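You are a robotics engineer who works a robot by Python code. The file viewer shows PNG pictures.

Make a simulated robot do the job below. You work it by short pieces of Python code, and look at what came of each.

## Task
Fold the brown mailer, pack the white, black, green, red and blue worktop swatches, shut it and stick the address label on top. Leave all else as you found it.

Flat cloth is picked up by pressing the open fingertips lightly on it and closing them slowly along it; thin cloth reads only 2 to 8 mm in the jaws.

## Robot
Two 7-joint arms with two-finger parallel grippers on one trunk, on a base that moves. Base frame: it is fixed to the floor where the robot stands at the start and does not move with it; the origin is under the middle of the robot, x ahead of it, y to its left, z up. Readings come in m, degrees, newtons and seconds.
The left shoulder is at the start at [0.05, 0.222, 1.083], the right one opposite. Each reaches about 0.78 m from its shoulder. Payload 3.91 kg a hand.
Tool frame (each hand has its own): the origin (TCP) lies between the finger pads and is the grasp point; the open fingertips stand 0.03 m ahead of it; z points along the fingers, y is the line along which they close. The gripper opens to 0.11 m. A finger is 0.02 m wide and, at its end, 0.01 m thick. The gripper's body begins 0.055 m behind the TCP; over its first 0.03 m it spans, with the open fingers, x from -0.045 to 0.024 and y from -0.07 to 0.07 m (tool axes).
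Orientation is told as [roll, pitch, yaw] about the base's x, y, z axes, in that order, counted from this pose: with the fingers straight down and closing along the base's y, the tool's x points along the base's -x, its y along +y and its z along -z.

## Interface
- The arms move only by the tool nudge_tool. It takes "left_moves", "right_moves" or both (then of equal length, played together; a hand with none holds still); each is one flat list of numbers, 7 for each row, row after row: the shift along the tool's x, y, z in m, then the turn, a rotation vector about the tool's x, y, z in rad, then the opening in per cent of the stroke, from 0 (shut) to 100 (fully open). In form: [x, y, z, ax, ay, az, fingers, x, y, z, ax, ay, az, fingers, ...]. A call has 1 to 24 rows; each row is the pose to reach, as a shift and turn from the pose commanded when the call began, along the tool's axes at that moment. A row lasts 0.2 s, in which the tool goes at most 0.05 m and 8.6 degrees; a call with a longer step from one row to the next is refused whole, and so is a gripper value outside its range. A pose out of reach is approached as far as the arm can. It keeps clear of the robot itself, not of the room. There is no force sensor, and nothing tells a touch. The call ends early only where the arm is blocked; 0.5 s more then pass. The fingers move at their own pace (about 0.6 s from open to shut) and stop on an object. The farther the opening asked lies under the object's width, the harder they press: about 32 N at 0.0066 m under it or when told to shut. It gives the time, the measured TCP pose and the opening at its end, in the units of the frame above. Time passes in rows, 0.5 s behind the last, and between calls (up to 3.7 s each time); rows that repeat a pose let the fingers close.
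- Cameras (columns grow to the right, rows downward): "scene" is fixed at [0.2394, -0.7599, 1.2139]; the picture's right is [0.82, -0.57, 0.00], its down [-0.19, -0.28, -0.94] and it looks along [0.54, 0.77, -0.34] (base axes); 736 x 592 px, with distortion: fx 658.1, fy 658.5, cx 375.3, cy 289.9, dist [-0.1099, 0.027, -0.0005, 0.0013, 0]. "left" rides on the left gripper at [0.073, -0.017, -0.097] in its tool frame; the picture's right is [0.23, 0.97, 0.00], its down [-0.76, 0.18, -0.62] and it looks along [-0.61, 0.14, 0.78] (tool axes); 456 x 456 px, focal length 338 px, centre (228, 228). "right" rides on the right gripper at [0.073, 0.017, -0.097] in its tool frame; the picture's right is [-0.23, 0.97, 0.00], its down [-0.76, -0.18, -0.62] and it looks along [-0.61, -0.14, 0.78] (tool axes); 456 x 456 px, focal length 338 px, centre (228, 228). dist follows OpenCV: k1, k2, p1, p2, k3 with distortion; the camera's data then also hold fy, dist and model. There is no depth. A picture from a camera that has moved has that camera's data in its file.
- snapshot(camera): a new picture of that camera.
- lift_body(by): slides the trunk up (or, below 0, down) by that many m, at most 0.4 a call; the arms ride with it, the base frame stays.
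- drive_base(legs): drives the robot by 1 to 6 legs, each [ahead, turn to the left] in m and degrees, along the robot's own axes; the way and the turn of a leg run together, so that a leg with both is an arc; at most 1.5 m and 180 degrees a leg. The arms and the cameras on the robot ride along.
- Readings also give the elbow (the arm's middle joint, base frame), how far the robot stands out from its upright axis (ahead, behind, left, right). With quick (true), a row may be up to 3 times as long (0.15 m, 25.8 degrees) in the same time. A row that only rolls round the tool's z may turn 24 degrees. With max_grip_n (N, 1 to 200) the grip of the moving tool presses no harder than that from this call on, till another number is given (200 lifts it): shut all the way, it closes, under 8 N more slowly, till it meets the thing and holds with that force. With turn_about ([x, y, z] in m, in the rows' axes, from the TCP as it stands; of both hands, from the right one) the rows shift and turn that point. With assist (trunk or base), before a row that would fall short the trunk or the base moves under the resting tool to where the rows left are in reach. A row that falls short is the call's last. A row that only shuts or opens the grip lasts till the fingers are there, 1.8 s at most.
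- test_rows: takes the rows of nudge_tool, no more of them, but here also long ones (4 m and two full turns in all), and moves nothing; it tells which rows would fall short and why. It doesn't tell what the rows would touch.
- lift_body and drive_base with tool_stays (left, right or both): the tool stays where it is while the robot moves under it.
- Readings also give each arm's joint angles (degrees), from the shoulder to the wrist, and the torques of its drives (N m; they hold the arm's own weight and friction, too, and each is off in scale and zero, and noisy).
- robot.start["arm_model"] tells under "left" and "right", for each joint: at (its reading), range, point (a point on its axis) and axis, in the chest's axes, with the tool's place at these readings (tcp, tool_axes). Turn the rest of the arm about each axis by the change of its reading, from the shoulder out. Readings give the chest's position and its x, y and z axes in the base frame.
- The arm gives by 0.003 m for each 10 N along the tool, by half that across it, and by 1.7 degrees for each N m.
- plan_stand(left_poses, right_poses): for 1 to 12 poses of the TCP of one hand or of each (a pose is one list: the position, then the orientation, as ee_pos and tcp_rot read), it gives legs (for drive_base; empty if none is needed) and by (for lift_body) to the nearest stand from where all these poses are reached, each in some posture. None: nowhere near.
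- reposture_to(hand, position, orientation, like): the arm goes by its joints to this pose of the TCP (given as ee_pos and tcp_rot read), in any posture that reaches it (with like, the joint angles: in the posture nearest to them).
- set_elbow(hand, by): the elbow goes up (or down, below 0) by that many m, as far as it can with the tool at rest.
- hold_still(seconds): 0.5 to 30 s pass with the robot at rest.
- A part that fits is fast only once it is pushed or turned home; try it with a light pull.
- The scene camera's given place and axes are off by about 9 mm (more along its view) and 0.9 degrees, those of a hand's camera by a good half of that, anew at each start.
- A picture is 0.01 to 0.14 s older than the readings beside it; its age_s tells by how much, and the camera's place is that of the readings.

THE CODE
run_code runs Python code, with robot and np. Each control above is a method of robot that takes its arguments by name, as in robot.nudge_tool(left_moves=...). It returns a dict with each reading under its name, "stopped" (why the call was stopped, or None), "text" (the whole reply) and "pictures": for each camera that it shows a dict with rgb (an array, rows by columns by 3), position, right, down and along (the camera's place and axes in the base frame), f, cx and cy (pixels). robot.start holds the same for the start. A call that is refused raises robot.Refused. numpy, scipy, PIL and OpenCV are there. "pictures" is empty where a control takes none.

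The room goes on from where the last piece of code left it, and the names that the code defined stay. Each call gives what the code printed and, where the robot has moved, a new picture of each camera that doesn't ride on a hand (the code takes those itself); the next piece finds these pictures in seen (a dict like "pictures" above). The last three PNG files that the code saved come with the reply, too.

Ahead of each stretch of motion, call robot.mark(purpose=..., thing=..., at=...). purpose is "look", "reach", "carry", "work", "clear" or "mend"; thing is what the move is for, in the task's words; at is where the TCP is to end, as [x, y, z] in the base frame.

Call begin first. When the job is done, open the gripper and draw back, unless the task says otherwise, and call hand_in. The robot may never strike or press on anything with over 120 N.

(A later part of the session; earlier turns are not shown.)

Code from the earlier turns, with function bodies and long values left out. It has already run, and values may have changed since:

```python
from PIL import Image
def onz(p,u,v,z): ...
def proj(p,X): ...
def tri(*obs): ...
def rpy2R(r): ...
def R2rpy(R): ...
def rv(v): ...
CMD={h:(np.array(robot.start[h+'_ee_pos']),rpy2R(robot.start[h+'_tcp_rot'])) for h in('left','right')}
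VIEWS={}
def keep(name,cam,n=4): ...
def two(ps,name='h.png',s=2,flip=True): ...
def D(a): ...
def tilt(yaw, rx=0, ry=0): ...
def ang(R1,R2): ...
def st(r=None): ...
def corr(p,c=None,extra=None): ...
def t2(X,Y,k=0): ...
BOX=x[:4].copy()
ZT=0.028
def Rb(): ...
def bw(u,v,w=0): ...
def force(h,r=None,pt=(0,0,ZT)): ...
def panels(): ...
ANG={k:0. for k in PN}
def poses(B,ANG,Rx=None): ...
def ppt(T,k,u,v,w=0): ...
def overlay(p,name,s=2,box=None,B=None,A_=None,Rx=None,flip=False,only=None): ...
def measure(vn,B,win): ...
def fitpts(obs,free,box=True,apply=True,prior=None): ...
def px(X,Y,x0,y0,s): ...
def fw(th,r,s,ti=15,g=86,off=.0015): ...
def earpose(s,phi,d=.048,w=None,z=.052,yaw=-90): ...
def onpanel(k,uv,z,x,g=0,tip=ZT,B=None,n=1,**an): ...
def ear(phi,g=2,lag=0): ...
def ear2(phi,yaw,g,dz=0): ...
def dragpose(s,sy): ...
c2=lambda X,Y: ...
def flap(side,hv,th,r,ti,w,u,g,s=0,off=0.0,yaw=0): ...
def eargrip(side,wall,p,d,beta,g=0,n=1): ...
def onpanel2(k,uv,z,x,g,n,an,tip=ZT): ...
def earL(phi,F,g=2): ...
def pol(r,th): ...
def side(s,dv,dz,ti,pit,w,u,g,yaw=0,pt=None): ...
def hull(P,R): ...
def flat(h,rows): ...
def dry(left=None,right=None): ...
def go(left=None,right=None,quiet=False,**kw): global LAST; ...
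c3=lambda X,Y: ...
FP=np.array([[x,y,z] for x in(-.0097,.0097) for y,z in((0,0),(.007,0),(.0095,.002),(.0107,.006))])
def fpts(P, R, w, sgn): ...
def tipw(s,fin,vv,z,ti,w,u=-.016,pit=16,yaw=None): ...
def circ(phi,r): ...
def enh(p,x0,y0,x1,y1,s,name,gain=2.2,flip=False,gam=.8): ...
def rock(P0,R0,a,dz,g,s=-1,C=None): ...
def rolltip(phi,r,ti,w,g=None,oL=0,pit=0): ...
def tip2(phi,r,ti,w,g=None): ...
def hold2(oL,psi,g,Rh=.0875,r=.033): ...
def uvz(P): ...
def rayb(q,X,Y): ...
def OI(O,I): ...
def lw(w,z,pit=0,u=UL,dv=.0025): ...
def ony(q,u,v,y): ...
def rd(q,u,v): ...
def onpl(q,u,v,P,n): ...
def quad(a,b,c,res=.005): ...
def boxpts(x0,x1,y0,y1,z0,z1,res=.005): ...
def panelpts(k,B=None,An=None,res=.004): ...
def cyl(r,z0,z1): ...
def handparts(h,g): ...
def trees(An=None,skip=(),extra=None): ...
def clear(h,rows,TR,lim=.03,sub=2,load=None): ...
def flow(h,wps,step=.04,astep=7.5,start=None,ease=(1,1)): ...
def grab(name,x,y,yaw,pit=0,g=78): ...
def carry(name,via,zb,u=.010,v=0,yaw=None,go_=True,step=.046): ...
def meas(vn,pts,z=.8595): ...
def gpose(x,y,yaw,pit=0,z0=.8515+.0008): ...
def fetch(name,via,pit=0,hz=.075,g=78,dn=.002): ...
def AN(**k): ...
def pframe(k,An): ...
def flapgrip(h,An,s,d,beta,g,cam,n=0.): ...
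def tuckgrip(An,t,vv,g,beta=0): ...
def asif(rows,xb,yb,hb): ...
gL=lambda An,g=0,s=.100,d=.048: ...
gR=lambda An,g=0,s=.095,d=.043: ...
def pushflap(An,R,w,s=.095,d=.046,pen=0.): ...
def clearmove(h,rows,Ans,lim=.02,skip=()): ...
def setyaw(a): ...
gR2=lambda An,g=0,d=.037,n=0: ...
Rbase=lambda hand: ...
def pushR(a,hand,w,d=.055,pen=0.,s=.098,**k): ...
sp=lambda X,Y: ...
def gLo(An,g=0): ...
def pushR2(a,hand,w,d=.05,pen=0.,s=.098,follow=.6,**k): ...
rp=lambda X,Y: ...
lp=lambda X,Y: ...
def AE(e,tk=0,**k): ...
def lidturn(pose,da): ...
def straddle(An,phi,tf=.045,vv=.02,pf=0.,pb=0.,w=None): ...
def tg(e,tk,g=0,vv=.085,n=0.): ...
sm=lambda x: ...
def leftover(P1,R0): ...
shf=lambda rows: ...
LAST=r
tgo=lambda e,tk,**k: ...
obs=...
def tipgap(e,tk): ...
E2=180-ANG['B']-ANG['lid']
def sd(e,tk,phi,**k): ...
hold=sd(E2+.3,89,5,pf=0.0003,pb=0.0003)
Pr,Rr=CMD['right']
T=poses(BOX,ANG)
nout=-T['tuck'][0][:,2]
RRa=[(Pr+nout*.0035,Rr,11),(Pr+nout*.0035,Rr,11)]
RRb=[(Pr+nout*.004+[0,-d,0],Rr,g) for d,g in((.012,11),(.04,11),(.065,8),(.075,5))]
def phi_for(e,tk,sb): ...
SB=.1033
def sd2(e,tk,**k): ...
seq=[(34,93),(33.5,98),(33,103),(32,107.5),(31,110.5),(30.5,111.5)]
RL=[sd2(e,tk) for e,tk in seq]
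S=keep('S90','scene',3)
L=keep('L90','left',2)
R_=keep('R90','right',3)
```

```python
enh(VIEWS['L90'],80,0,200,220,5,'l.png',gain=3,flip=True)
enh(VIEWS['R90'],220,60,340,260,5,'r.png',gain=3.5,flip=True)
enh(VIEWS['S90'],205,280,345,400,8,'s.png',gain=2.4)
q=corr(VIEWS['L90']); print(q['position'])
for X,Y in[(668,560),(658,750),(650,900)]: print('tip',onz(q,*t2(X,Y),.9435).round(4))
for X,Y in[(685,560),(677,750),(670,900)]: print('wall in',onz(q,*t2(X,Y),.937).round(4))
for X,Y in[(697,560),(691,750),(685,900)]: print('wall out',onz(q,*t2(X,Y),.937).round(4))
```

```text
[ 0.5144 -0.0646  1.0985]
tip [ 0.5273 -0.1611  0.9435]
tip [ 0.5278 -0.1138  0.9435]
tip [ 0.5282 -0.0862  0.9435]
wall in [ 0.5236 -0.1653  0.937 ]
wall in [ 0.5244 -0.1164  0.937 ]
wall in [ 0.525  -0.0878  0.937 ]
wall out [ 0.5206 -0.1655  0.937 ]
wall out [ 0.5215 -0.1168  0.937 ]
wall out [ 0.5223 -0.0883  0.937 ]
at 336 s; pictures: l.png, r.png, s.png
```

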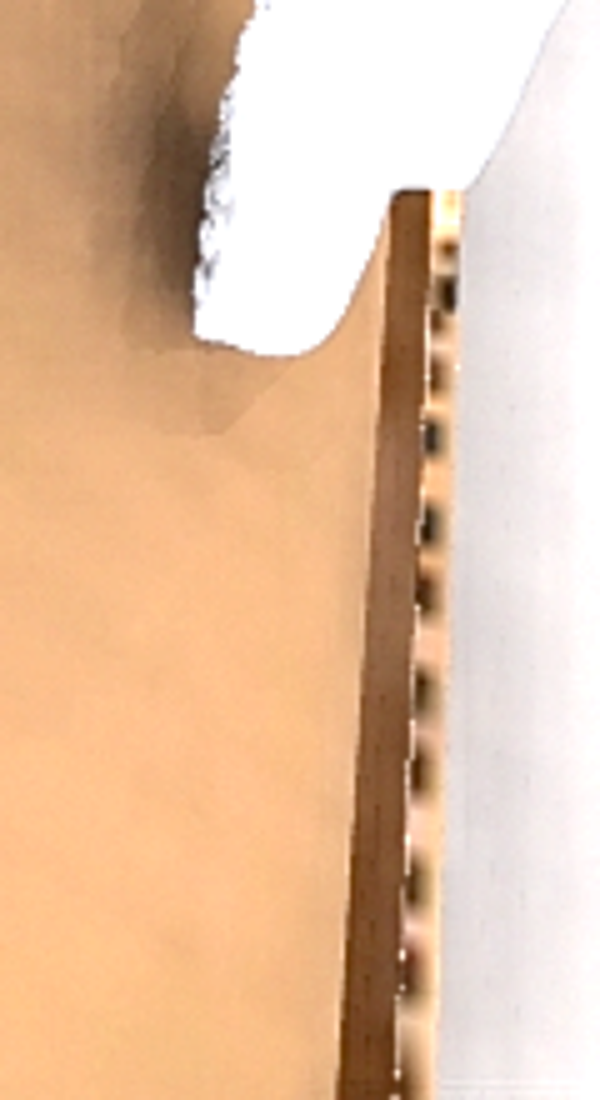

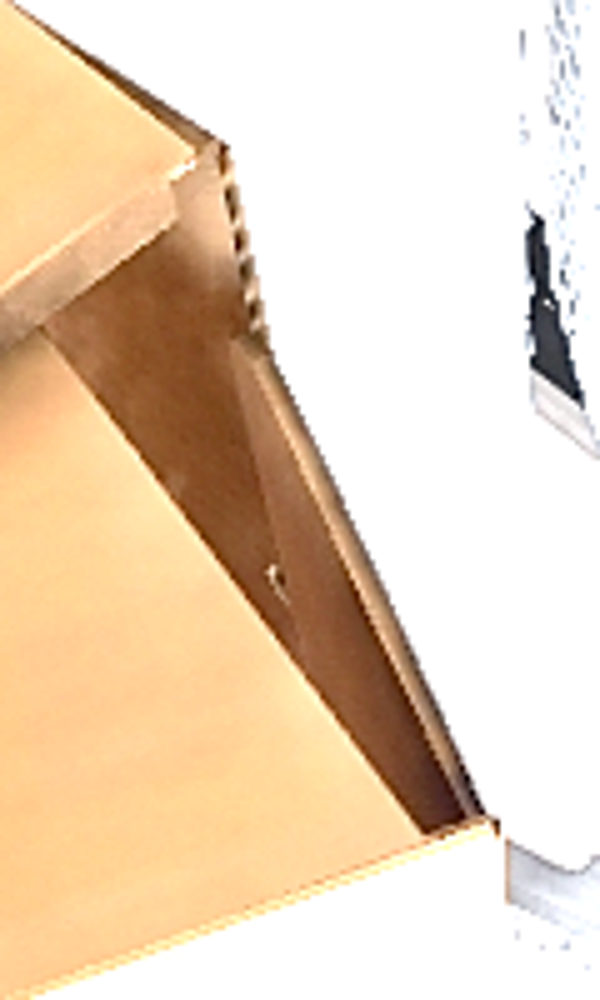

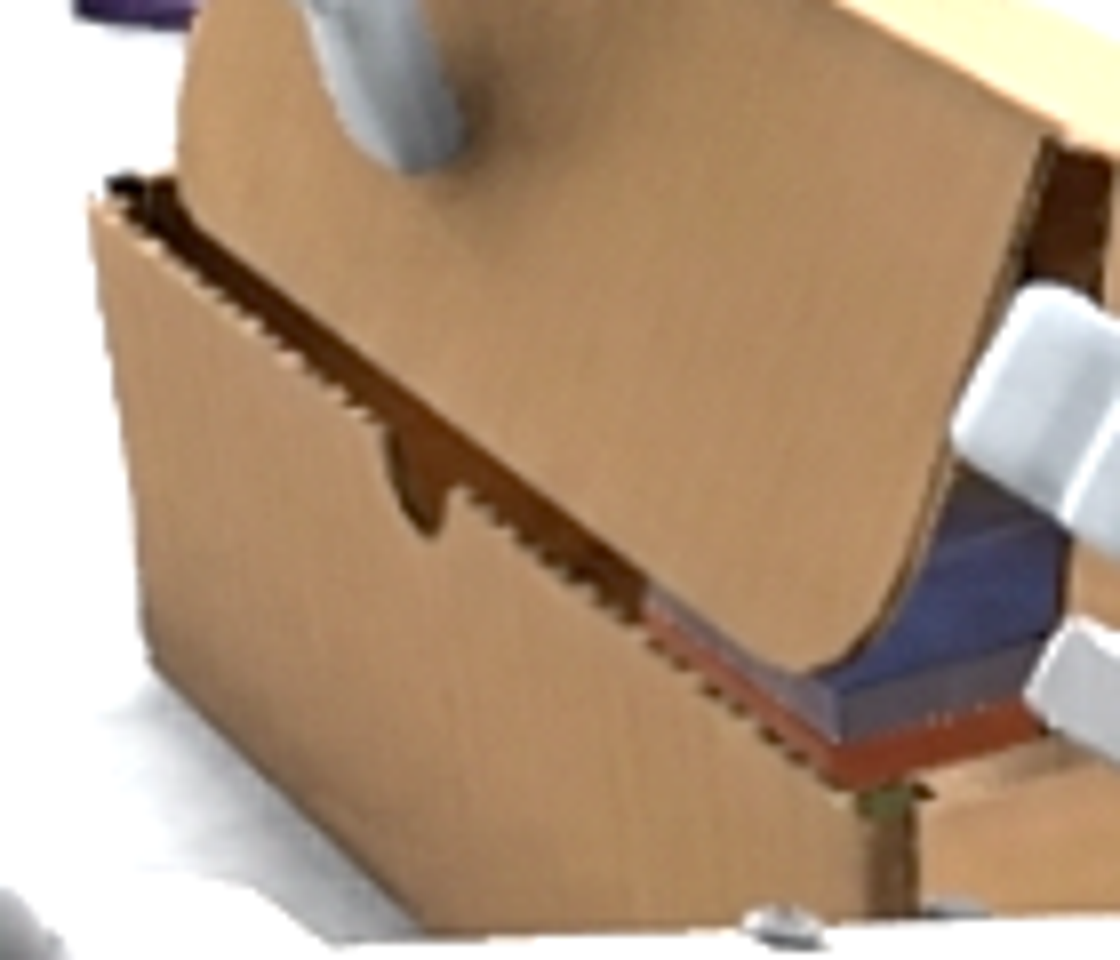

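```python
seq=[(29.5,112.5),(28,113.5),(26,113.5),(24,113),(22.5,112)]
RL=[sd2(e,tk) for e,tk in seq]
assert 'short' not in dry(RL)
robot.mark(purpose='work',thing='brown mailer tuck flap',at=RL[-1][0].tolist())
go(RL,None); print(force('left'),force('right'))
ANG.update(AE(22.5,102))
S=keep('S91','scene',3); enh(S,205,230,465,420,4.5,'s.png',gain=2.); L=keep('L91','left',2); R_=keep('R91','right',3); two([L,R_])
```

```text
dry 5 rows: every row is in reach
left [0.5504, -0.1407, 0.9908] [25.9, 0.1, -90.7] w 0.062 err mm [-3.3 -0.3  0.6] deg [ 0.1 -0.  -0.4] q [122, -11, -102, 88, 96, -76, 6] tq [10.97, 3.09, 3.05, -4.08, -0.72, 0.08, 0.17]
right [0.5283, -0.3498, 0.9953] [-89.9, 55.1, -179.8] w 0.0048 err mm [-0.5 -1.   1. ] deg [-0.1 -0.1  0. ] q [77, 88, -93, 88, 0, 88, -70] tq [6.05, 2.15, 5.66, 0.27, 1.03, 0.42, -0.18]
t 337.9 chest [0.1565, -0.0147, 1.0796]
[ 3.2  0.2 -2.8] [-0.5  0.  -0.3]
at 338 s; pictures: scene, s.png, h.png
```

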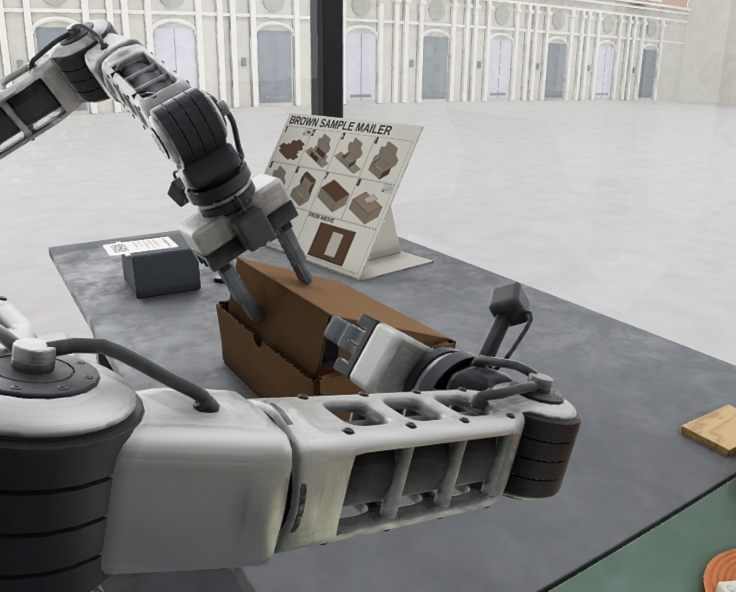

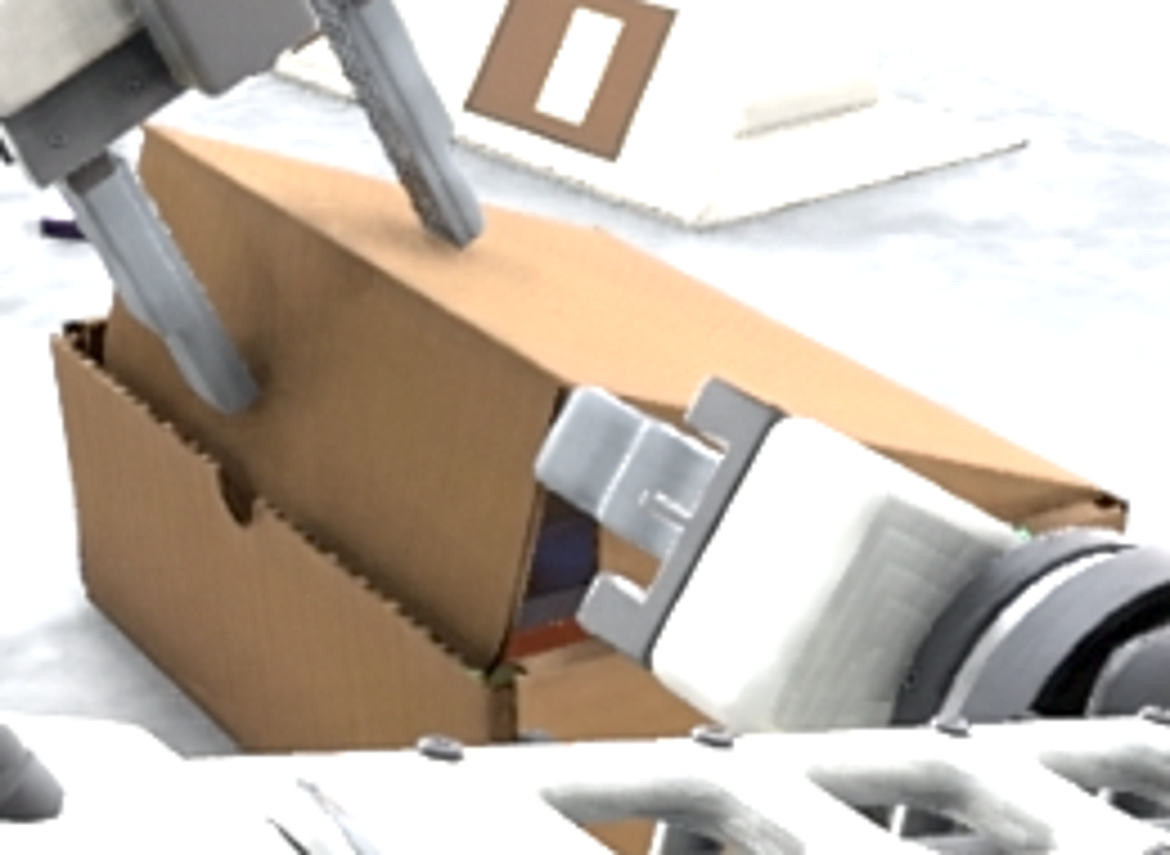

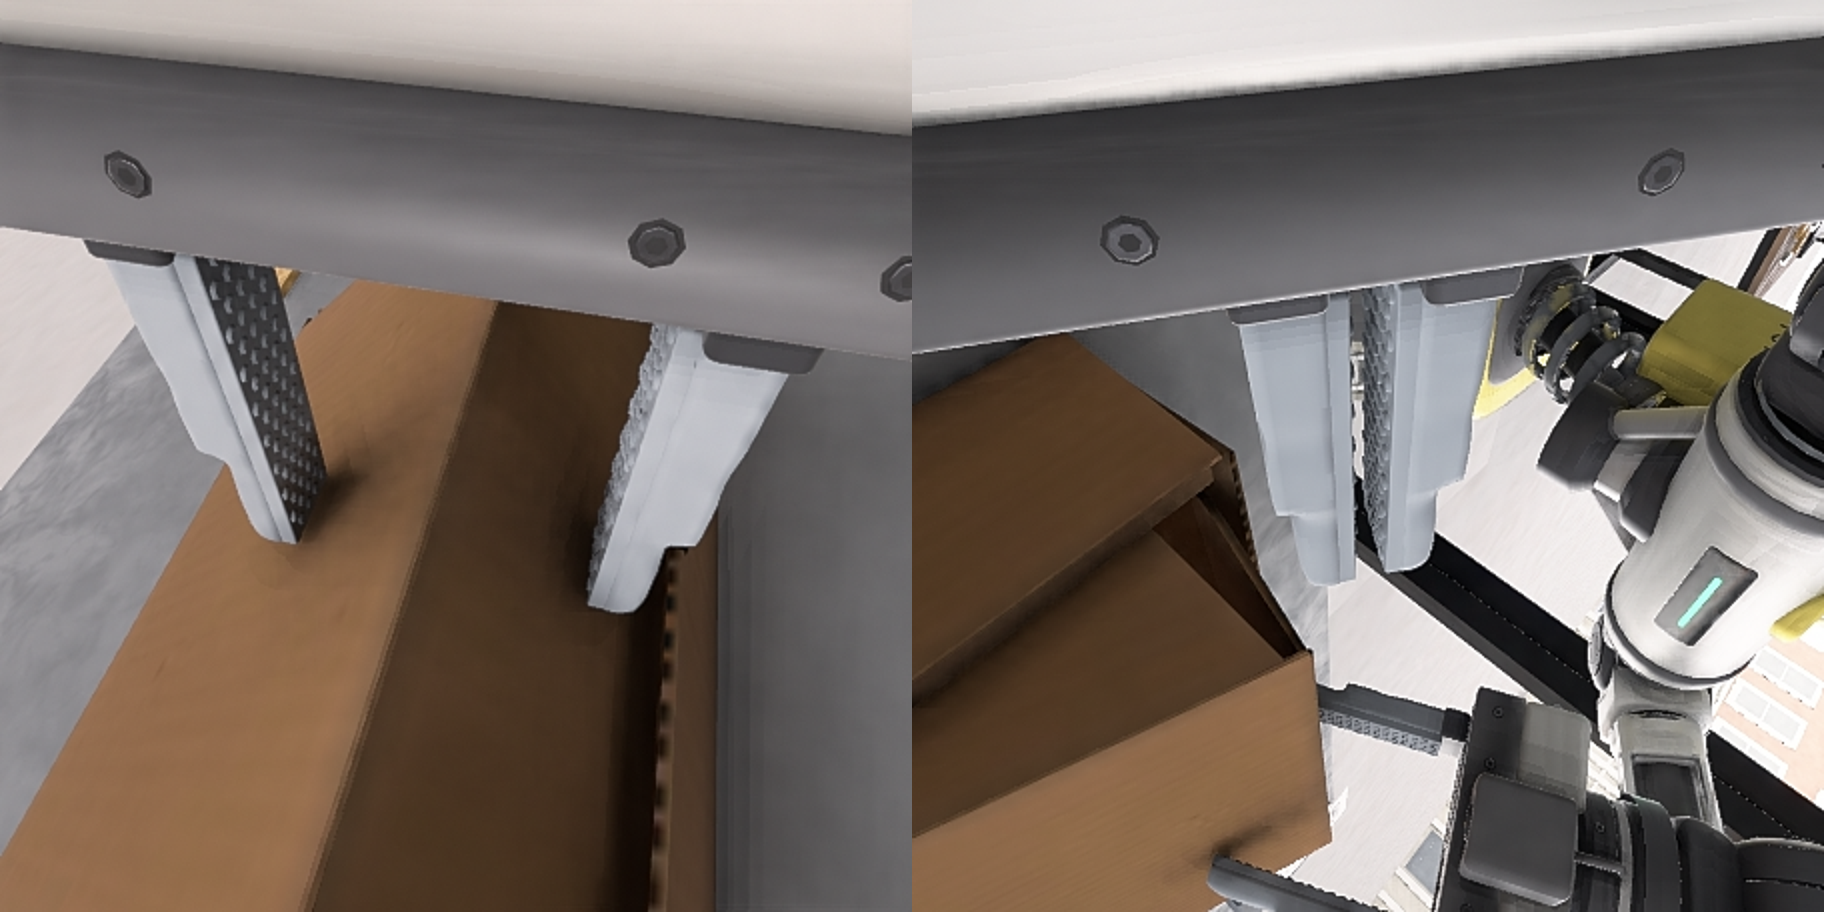

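```python
s9=lambda X,Y: px(X,Y,205,230,4.5)
obs=[('S91','F',(-.1639,.124,-.003),s9(52,337)),('S91','base',(-.0807,.1272,-.0015),s9(86,593)),('S91','lid',(.3234,.1162,-.003),s9(146,123)),('S91','lid',(.3234,-.119,-.003),s9(565,385)),
('S91','oR',(.082,-.2097,-.006),s9(1127,502)),('S91','lid',(.1633,.1162,-.003),s9(597,228)),('R91','F',(-.1639,-.127,-.003),t2(1233-912,452)),('R91','base',(-.0807,-.131,-.003),t2(1063-912,335)),('R91','lid',(.3244,-.1198,-.003),t2(1311-912,655))]
fitpts(obs,['lid','B','F'],apply=True)
e_=180-ANG['B']-ANG['lid']; T=poses(BOX,ANG)
P=np.array(LAST['left_ee_pos']);R=rpy2R(LAST['left_tcp_rot']); ey=R[:,1]*np.sign(R[0,1]); b=P+R[:,2]*ZT+ey*.031
bl=(b-T['lid'][1])@T['lid'][0]; print('eps',e_,'back tip in lid',bl-[.16325,0,0])
def presslid(e,phi,w,sb,vv,gap=0.,off=np.zeros(3)):
    T=poses(BOX,AE(e)); R=Rb()@tilt(-90,0,-phi); ey=R[:,1]*np.sign(R[0,1]); nl=-T['lid'][0][:,2]
    Vb=np.outer(FP[:,0],R[:,0])+np.outer(FP[:,1],ey)-np.outer(FP[:,2],R[:,2]); b=ppt(T,'lid',.16325+sb,vv,-.003-gap)-nl*(Vb@nl).min()
    return (b-ey*w/2-R[:,2]*ZT+off,R,w/.001102)
sb_,vv_=bl[0]-.16325,bl[1]
p=presslid(e_,26,.062,sb_,vv_); print(p[0]-CMD['left'][0],p[0]-P,ang(p[1],R))
seq=[(e_-1,21,.072),(e_-2,16,.082),(e_-3.5,12,.09),(16,10,.092),(12,8,.092),(8,6,.092),(4,5,.092),(1,5,.092),(-1,5,.092)]
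RL=[presslid(e,ph,w,sb_,vv_,off=np.array([.002,0,0])) for e,ph,w in seq]
clearmove('left',RL,[AE(e,95) for e,_,_ in seq]); dry(RL); print(RL[-1][0])
```

```text
{'lid': np.float64(76.5), 'B': np.float64(83.6), 'F': np.float64(88.4)} [ 0.6079 -0.1629  0.8545 -0.0302] yaw -1.73 res [-0.2 -2.  -0.1  1.  -1.5  0.3  1.1  1.7 -0.8  4.1  4.1 -0.8 -1.7 -6.   3.4  0.5 -0.8 -0.3]
eps 19.90920815926731 back tip in lid [ 0.1165  0.0212 -0.0047]
[-0.0039  0.0005 -0.0011] [-0.0006  0.0008 -0.0017] 1.0427811194052632
left {'f+|lid': (2, 8), 'f-|walls': (13, 0), 'f-|tuck': (14, 0)}
dry 9 rows: every row is in reach
[ 0.5357 -0.1394  0.9599]
at 338 s; pictures: scene
```

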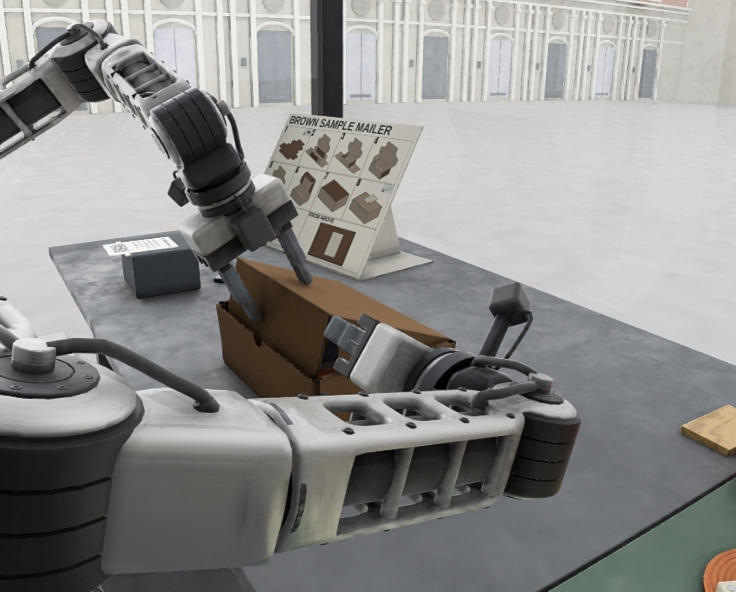

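```python
robot.mark(purpose='work',thing='brown mailer lid',at=RL[-1][0].tolist())
go(RL,None); print(force('left'),force('right'))
ANG.update(AE(0,86))
S=keep('S92','scene',3); enh(S,205,230,465,460,4.5,'s.png',gain=2.); L=keep('L92','left',2); R_=keep('R92','right',3); two([L,R_])
```

```text
left [0.5361, -0.1378, 0.9592] [5.1, -0.1, -91.8] w 0.0913 err mm [ 0.4  1.6 -0.7] deg [-0.1 -0.1 -0.1] q [112, -10, -100, 79, 109, -80, -7] tq [11.44, 1.82, 4.21, -2.75, 0.1, 0.08, 0.25]
right [0.5285, -0.3497, 0.9952] [-90.1, 55.0, -179.9] w 0.0048 err mm [-0.3 -0.9  0.9] deg [0.1 0.  0.1] q [77, 87, -93, 88, 0, 88, -71] tq [6.26, 2.47, 5.79, 0.28, 1.07, 0.42, -0.15]
t 340.0 chest [0.1562, -0.0155, 1.0811]
[ 0.   0.9 -1.6] [-0.5 -0.2 -0. ]
at 340 s; pictures: scene, s.png, h.png
```

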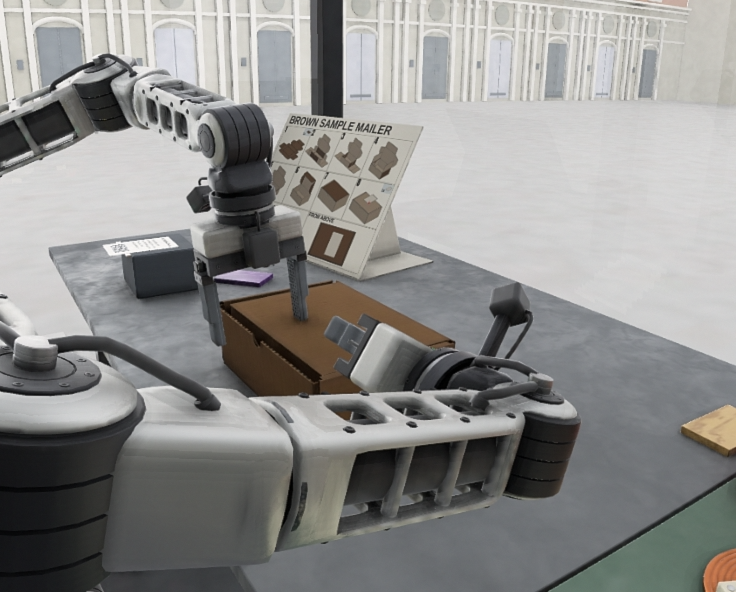

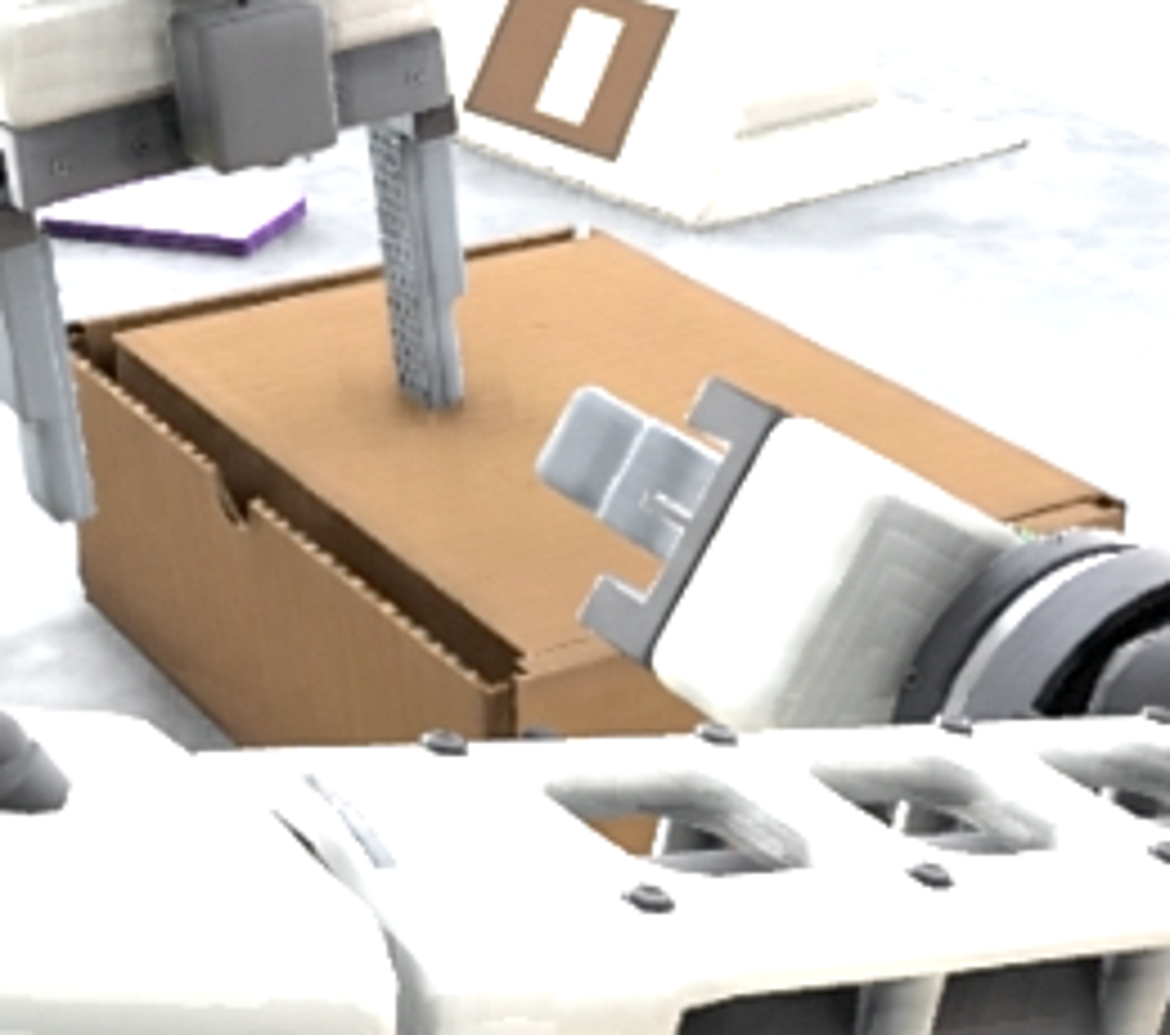

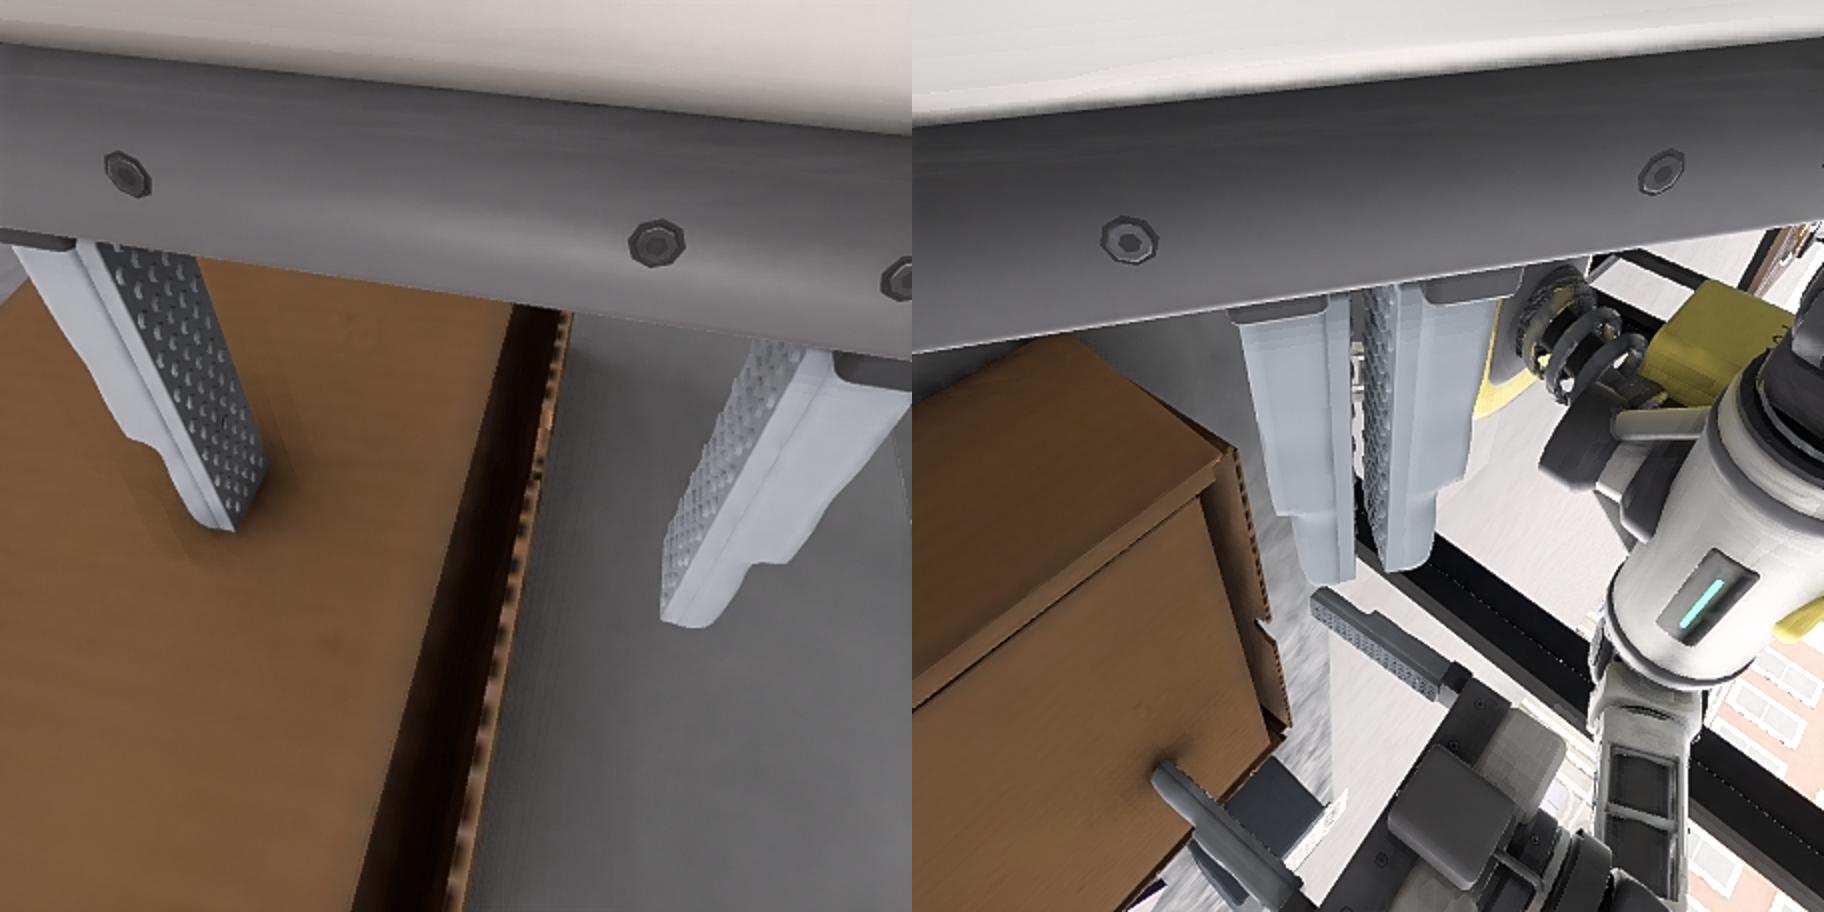

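```python
print(list(VIEWS.keys()))
S=keep('S93','scene',8)
enh(S,90,220,220,310,8,'s.png',gain=1.,gam=1)
# which hand views see the label?
X=np.array([.55,.315,.925]); res=[]
for k,p in VIEWS.items():
    if p['cam']=='scene': continue
    q=corr(p); d=X-q['position']; z=d@q['along']
    if z>.05:
        uv=proj(q,X)[0]
        if 20<uv[0]<436 and 20<uv[1]<290: res.append((k,round(np.linalg.norm(d),2),uv.round().tolist(),(d/np.linalg.norm(d)).round(2).tolist()))
for r in res: print(r)
```

```text
['S0', 'R0', 'L0', 'R1', 'L1', 'R2', 'L2', 'R3', 'L3', 'R4', 'L4', 'S4', 'R5', 'L5', 'R6', 'L6', 'S6', 'R7', 'S7', 'R8', 'S8', 'R9', 'S9', 'L9', 'R10', 'S10', 'R11', 'S11', 'R12', 'L12', 'S12', 'R13', 'S13', 'R14', 'S14', 'R15', 'S15', 'R16', 'S16', 'R17', 'R18', 'R19', 'S19', 'R20', 'S20', 'L20', 'R21', 'L21', 'R22', 'S22', 'R23', 'S23', 'L24', 'S24', 'L25', 'S25', 'L26', 'S26', 'L27', 'L28', 'S28', 'L29', 'S29', 'L30', 'S30', 'R30', 'R31', 'R32', 'S32', 'R33', 'S33', 'R34', 'S34', 'S35', 'R35', 'L35', 'S36', 'R36', 'L36', 'S37', 'R37', 'L37', 'R38', 'S38', 'R39', 'S39', 'R40', 'S40', 'L41', 'S41', 'R41', 'L42', 'L43', 'L44', 'S44', 'R44', 'L45', 'S45', 'R45', 'L46', 'R46', 'L47', 'R47', 'L48', 'S48', 'L49', 'R49', 'L50', 'R50', 'L51', 'L52', 'S52', 'L53', 'L54', 'R54', 'S54', 'L55', 'L56', 'L57', 'L58', 'L59', 'S60', 'L61', 'R61', 'S61', 'R62', 'S62', 'L63', 'S63', 'R63', 'L64', 'L65', 'R65', 'L66', 'S66', 'L67', 'L68', 'S68', 'L69', 'L70', 'S70', 'L71', 'L72', 'S72', 'L73', 'L74', 'L75', 'S75', 'R75', 'L76', 'R76', 'S76', 'L77', 'R77', 'L78', 'R78', 'S78', 'L79', 'R79', 'S79', 'L80', 'R80', 'S80', 'L81', 'R81', 'S81', 'L82', 'R82', 'S82', 'R83', 'S83', 'R84', 'S84', 'S85', 'L85', 'S86', 'L86', 'R86', 'S87', 'L87', 'R87', 'L88', 'R88', 'S88', 'S89', 'L89', 'R89', 'S90', 'L90',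 'R90', 'S91', 'L91', 'R91', 'S92', 'L92', 'R92']
('L0', np.float64(0.37), [73.0, 248.0], [0.68, -0.26, -0.68])
('R76', np.float64(0.86), [298.0, 38.0], [-0.19, 0.98, -0.1])
('R77', np.float64(0.8), [299.0, 40.0], [-0.2, 0.98, -0.09])
('R81', np.float64(0.72), [355.0, 41.0], [0.05, 1.0, -0.08])
('R82', np.float64(0.72), [314.0, 67.0], [0.05, 1.0, -0.04])
('R83', np.float64(0.72), [295.0, 82.0], [0.06, 1.0, -0.02])
('R87', np.float64(0.7), [264.0, 35.0], [-0.06, 0.98, -0.17])
('R88', np.float64(0.7), [263.0, 35.0], [-0.06, 0.98, -0.17])
('R89', np.float64(0.77), [264.0, 28.0], [-0.05, 0.99, -0.16])
('R90', np.float64(0.77), [263.0, 28.0], [-0.05, 0.99, -0.16])
('R91', np.float64(0.77), [263.0, 28.0], [-0.05, 0.99, -0.16])
('R92', np.float64(0.77), [263.0, 28.0], [-0.05, 0.99, -0.16])
at 340 s; pictures: s.png
```

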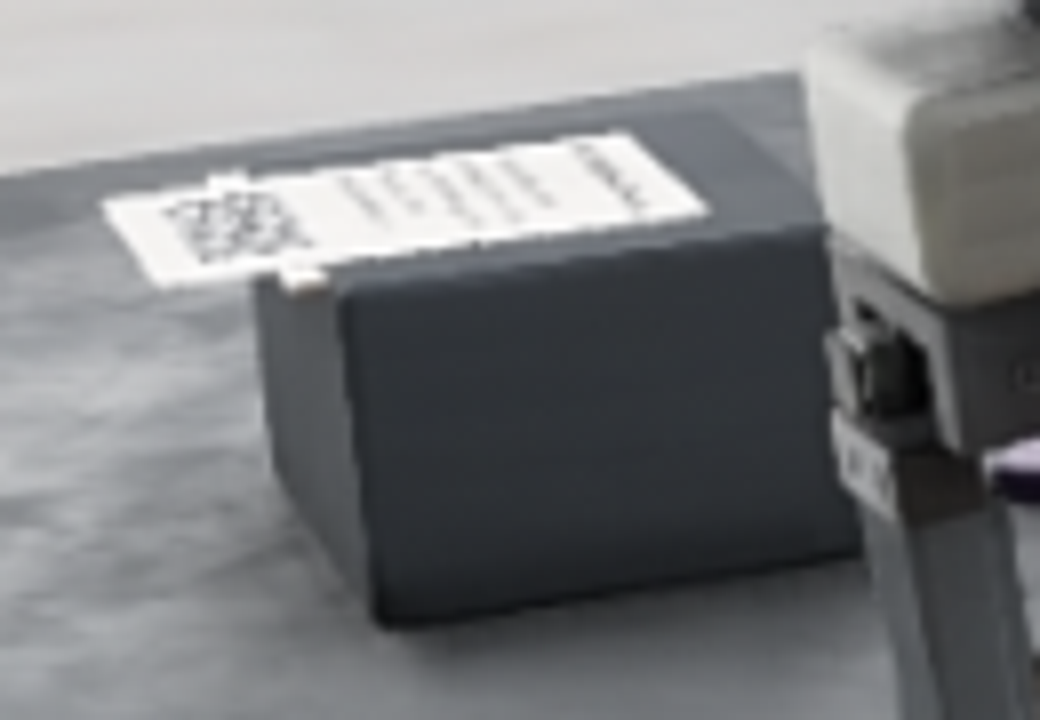

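```python
enh(VIEWS['L0'],0,180,160,320,7,'l.png',gain=1.,gam=1)
W=Image.new('RGB',(1500,1000))
for i,(k,x0,y0) in enumerate([('R82',270,35),('R83',250,50),('R81',310,10),('R77',255,10)]):
    im=Image.fromarray(VIEWS[k]['rgb'][y0:y0+62,x0:x0+93]).resize((744,496),Image.BICUBIC).rotate(180); W.paste(im,((i%2)*750,(i//2)*500))
W.save('r.png')
enh(VIEWS['L1'],0,100,228,328,4,'l1.png',gain=1.,gam=1)
```

```text
at 340 s; pictures: l.png, r.png, l1.png
```

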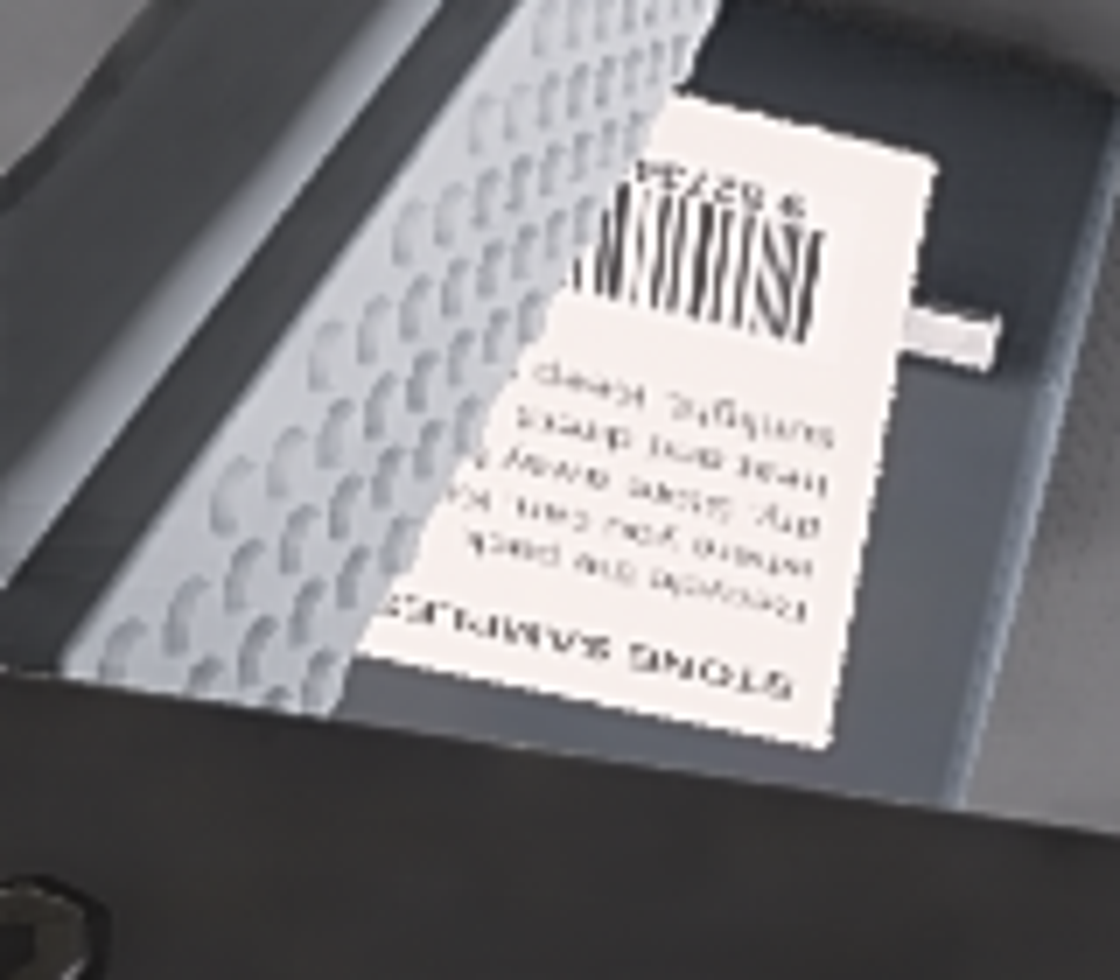

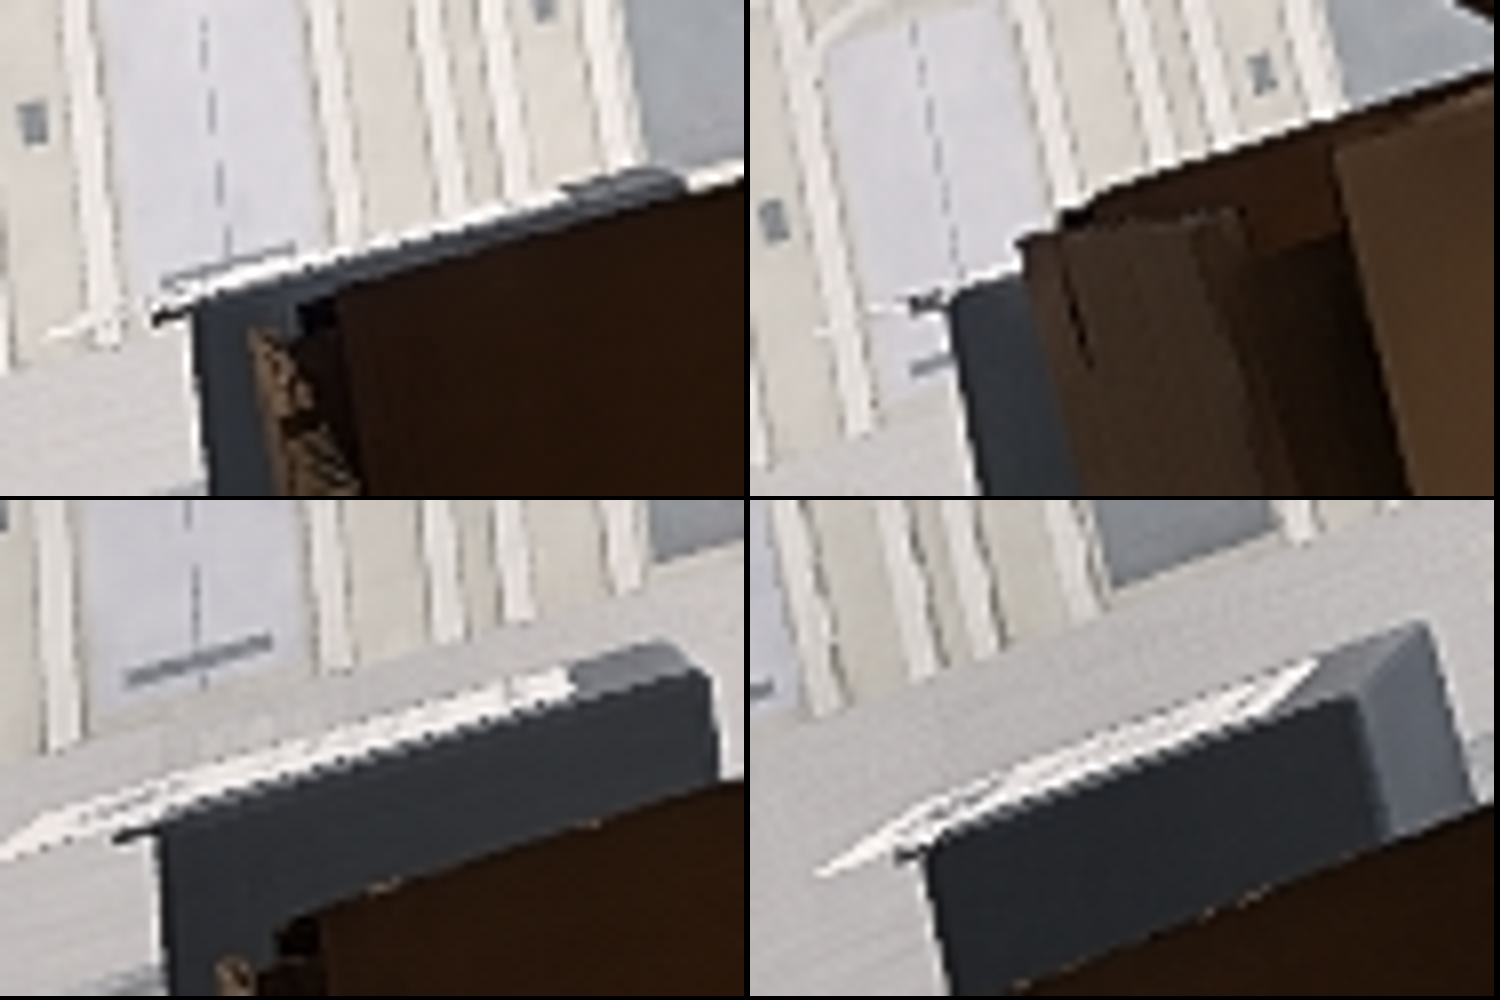

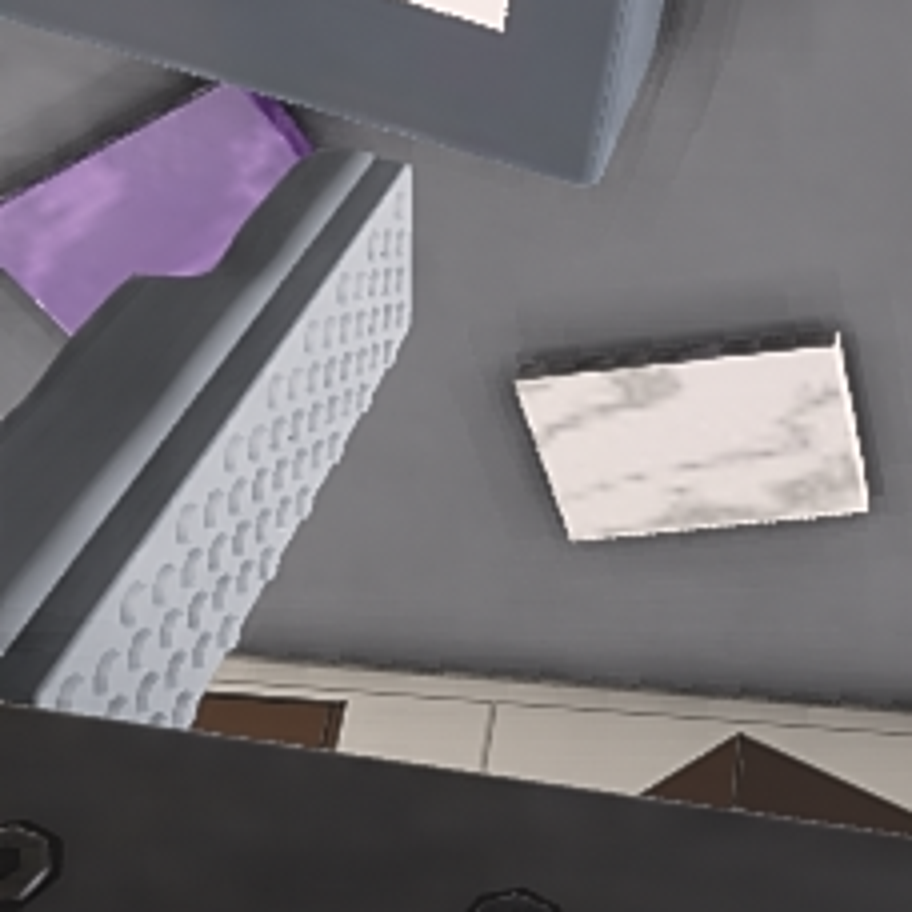

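```python
s=lambda X,Y:(corr(VIEWS['S93']),*px(X,Y,90,220,8))
l0=lambda X,Y:(corr(VIEWS['L0']),*px(X,Y,0,180,7))
l1=lambda X,Y:(corr(VIEWS['L1']),*px(X,Y,0,100,4))
rr=lambda k,x0,y0,X,Y:(corr(VIEWS[k]),x0+93-(X%750)/8-.5,y0+62-(Y%500)/8-.5)
pts={'FL':[s(103,203),l0(937,163)],'BL':[s(628,135),l0(830,748),l1(505,30),rr('R77',255,10,1312,660)],'FR':[s(160,290),rr('R77',255,10,815,876),rr('R82',270,35,45,337)],
'BR':[s(708,213),rr('R81',310,10,577,695),rr('R77',255,10,1268,716)],'stripFL':[s(213,178),l0(1002,316)],'stripFR':[s(290,290),rr('R81',310,10,113,838),rr('R77',255,10,897,855),rr('R82',270,35,153,320)],
'blockFRtop':[s(345,300),rr('R81',310,10,160,830),rr('R77',255,10,925,850)]}
LP={}
for k,o in pts.items():
    X,res=tri(*o); LP[k]=X; print(k,X.round(4),res)
for z in(.918,.921,.924):
    print(z,[onz(*s(X,Y),z).round(4).tolist() for X,Y in[(103,203),(160,290),(708,213),(628,135)]])
print('block bottom',[onz(*s(X,Y),.8515).round(4).tolist() for X,Y in[(380,628),(275,470)]])
```

```text
FL [0.4824 0.3693 0.9252] [0.0, 0.0]
BL [0.5944 0.3599 0.9269] [0.0015, 0.0004, 0.0012, 0.0024]
FR [0.4755 0.2911 0.9257] [0.0002, 0.001, 0.0012]
BR [0.5887 0.2862 0.9257] [0.0001, 0.0006, 0.0005]
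stripFL [0.5076 0.379  0.9241] [0.0011, 0.0011]
stripFR [0.498  0.2794 0.9248] [0.0004, 0.001, 0.0011, 0.0018]
blockFRtop [0.5065 0.2693 0.925 ] [0.001, 0.0007, 0.0011]
0.918 [[0.4884, 0.3976, 0.918], [0.4814, 0.3195, 0.918], [0.5976, 0.314, 0.918], [0.6052, 0.3904, 0.918]]
0.921 [[0.4859, 0.3859, 0.921], [0.4791, 0.3086, 0.921], [0.5941, 0.3031, 0.921], [0.6016, 0.3788, 0.921]]
0.924 [[0.4835, 0.3742, 0.924], [0.4767, 0.2976, 0.924], [0.5906, 0.2923, 0.924], [0.598, 0.3672, 0.924]]
block bottom [[0.5081, 0.2763, 0.8515], [0.5186, 0.3957, 0.8515]]
at 340 s; pictures: none, as the robot has not moved
```

```python
LY=-4.3; la=np.array([np.cos(D(LY)),np.sin(D(LY)),0]); LF=np.array([.479,.330,.9256]); LL=.113
def lhand(tip,pitch,yaw,g):
    R=rv([0,0,D(yaw)])@tilt(-90,0,-(90-pitch)); return (np.array(tip)-R[:,2]*ZT,R,g)
bite=.019
lpre=lhand(LF+la*(-.03)+[0,0,.005],6,LY,28); lgr=lhand(LF+la*bite,6,LY,28)
far=LF+la*LL
peel=lambda a,sl=.003: lhand(far-(LL-bite-sl)*(la*np.cos(D(a))-np.array([0,0,np.sin(D(a))])),a+6*(1-a/30),LY,0)
lay=lhand(bw(-.027,-.02,.0825+.016),15,np.degrees(BOX[3]),0)
rpr=[(bw(u,-.02,.0825+ZT),tilt(yaw),0) for u,yaw in((.055,90),(-.04,90))]
print(lgr[0],R2rpy(lgr[1]),lgr[1].round(2)); print(lay[0])
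f=lambda p:list(p[0])+list(R2rpy(p[1]))
for Ls,Rs in[([lpre,lgr,peel(30),lay],rpr),([lpre,lgr,peel(30),lay],None)]:
    kw={'left_poses':[f(p) for p in Ls]}
    if Rs: kw['right_poses']=[f(p) for p in Rs]
    print(robot.plan_stand(**kw)['text'])
```

```text
[0.4702 0.3307 0.9285] [ 84.   -0.  -94.3] [[ 0.07  0.1   0.99]
 [ 1.   -0.01 -0.07]
 [-0.    0.99 -0.1 ]]
[ 0.5532 -0.1813  0.9602]
legs: [[0.0, -90.0], [0.075, 0.0], [0.0, 105.0]]
by: 0.0
legs: [[-0.075, 0.0]]
by: 0.0
at 340 s; pictures: scene
```

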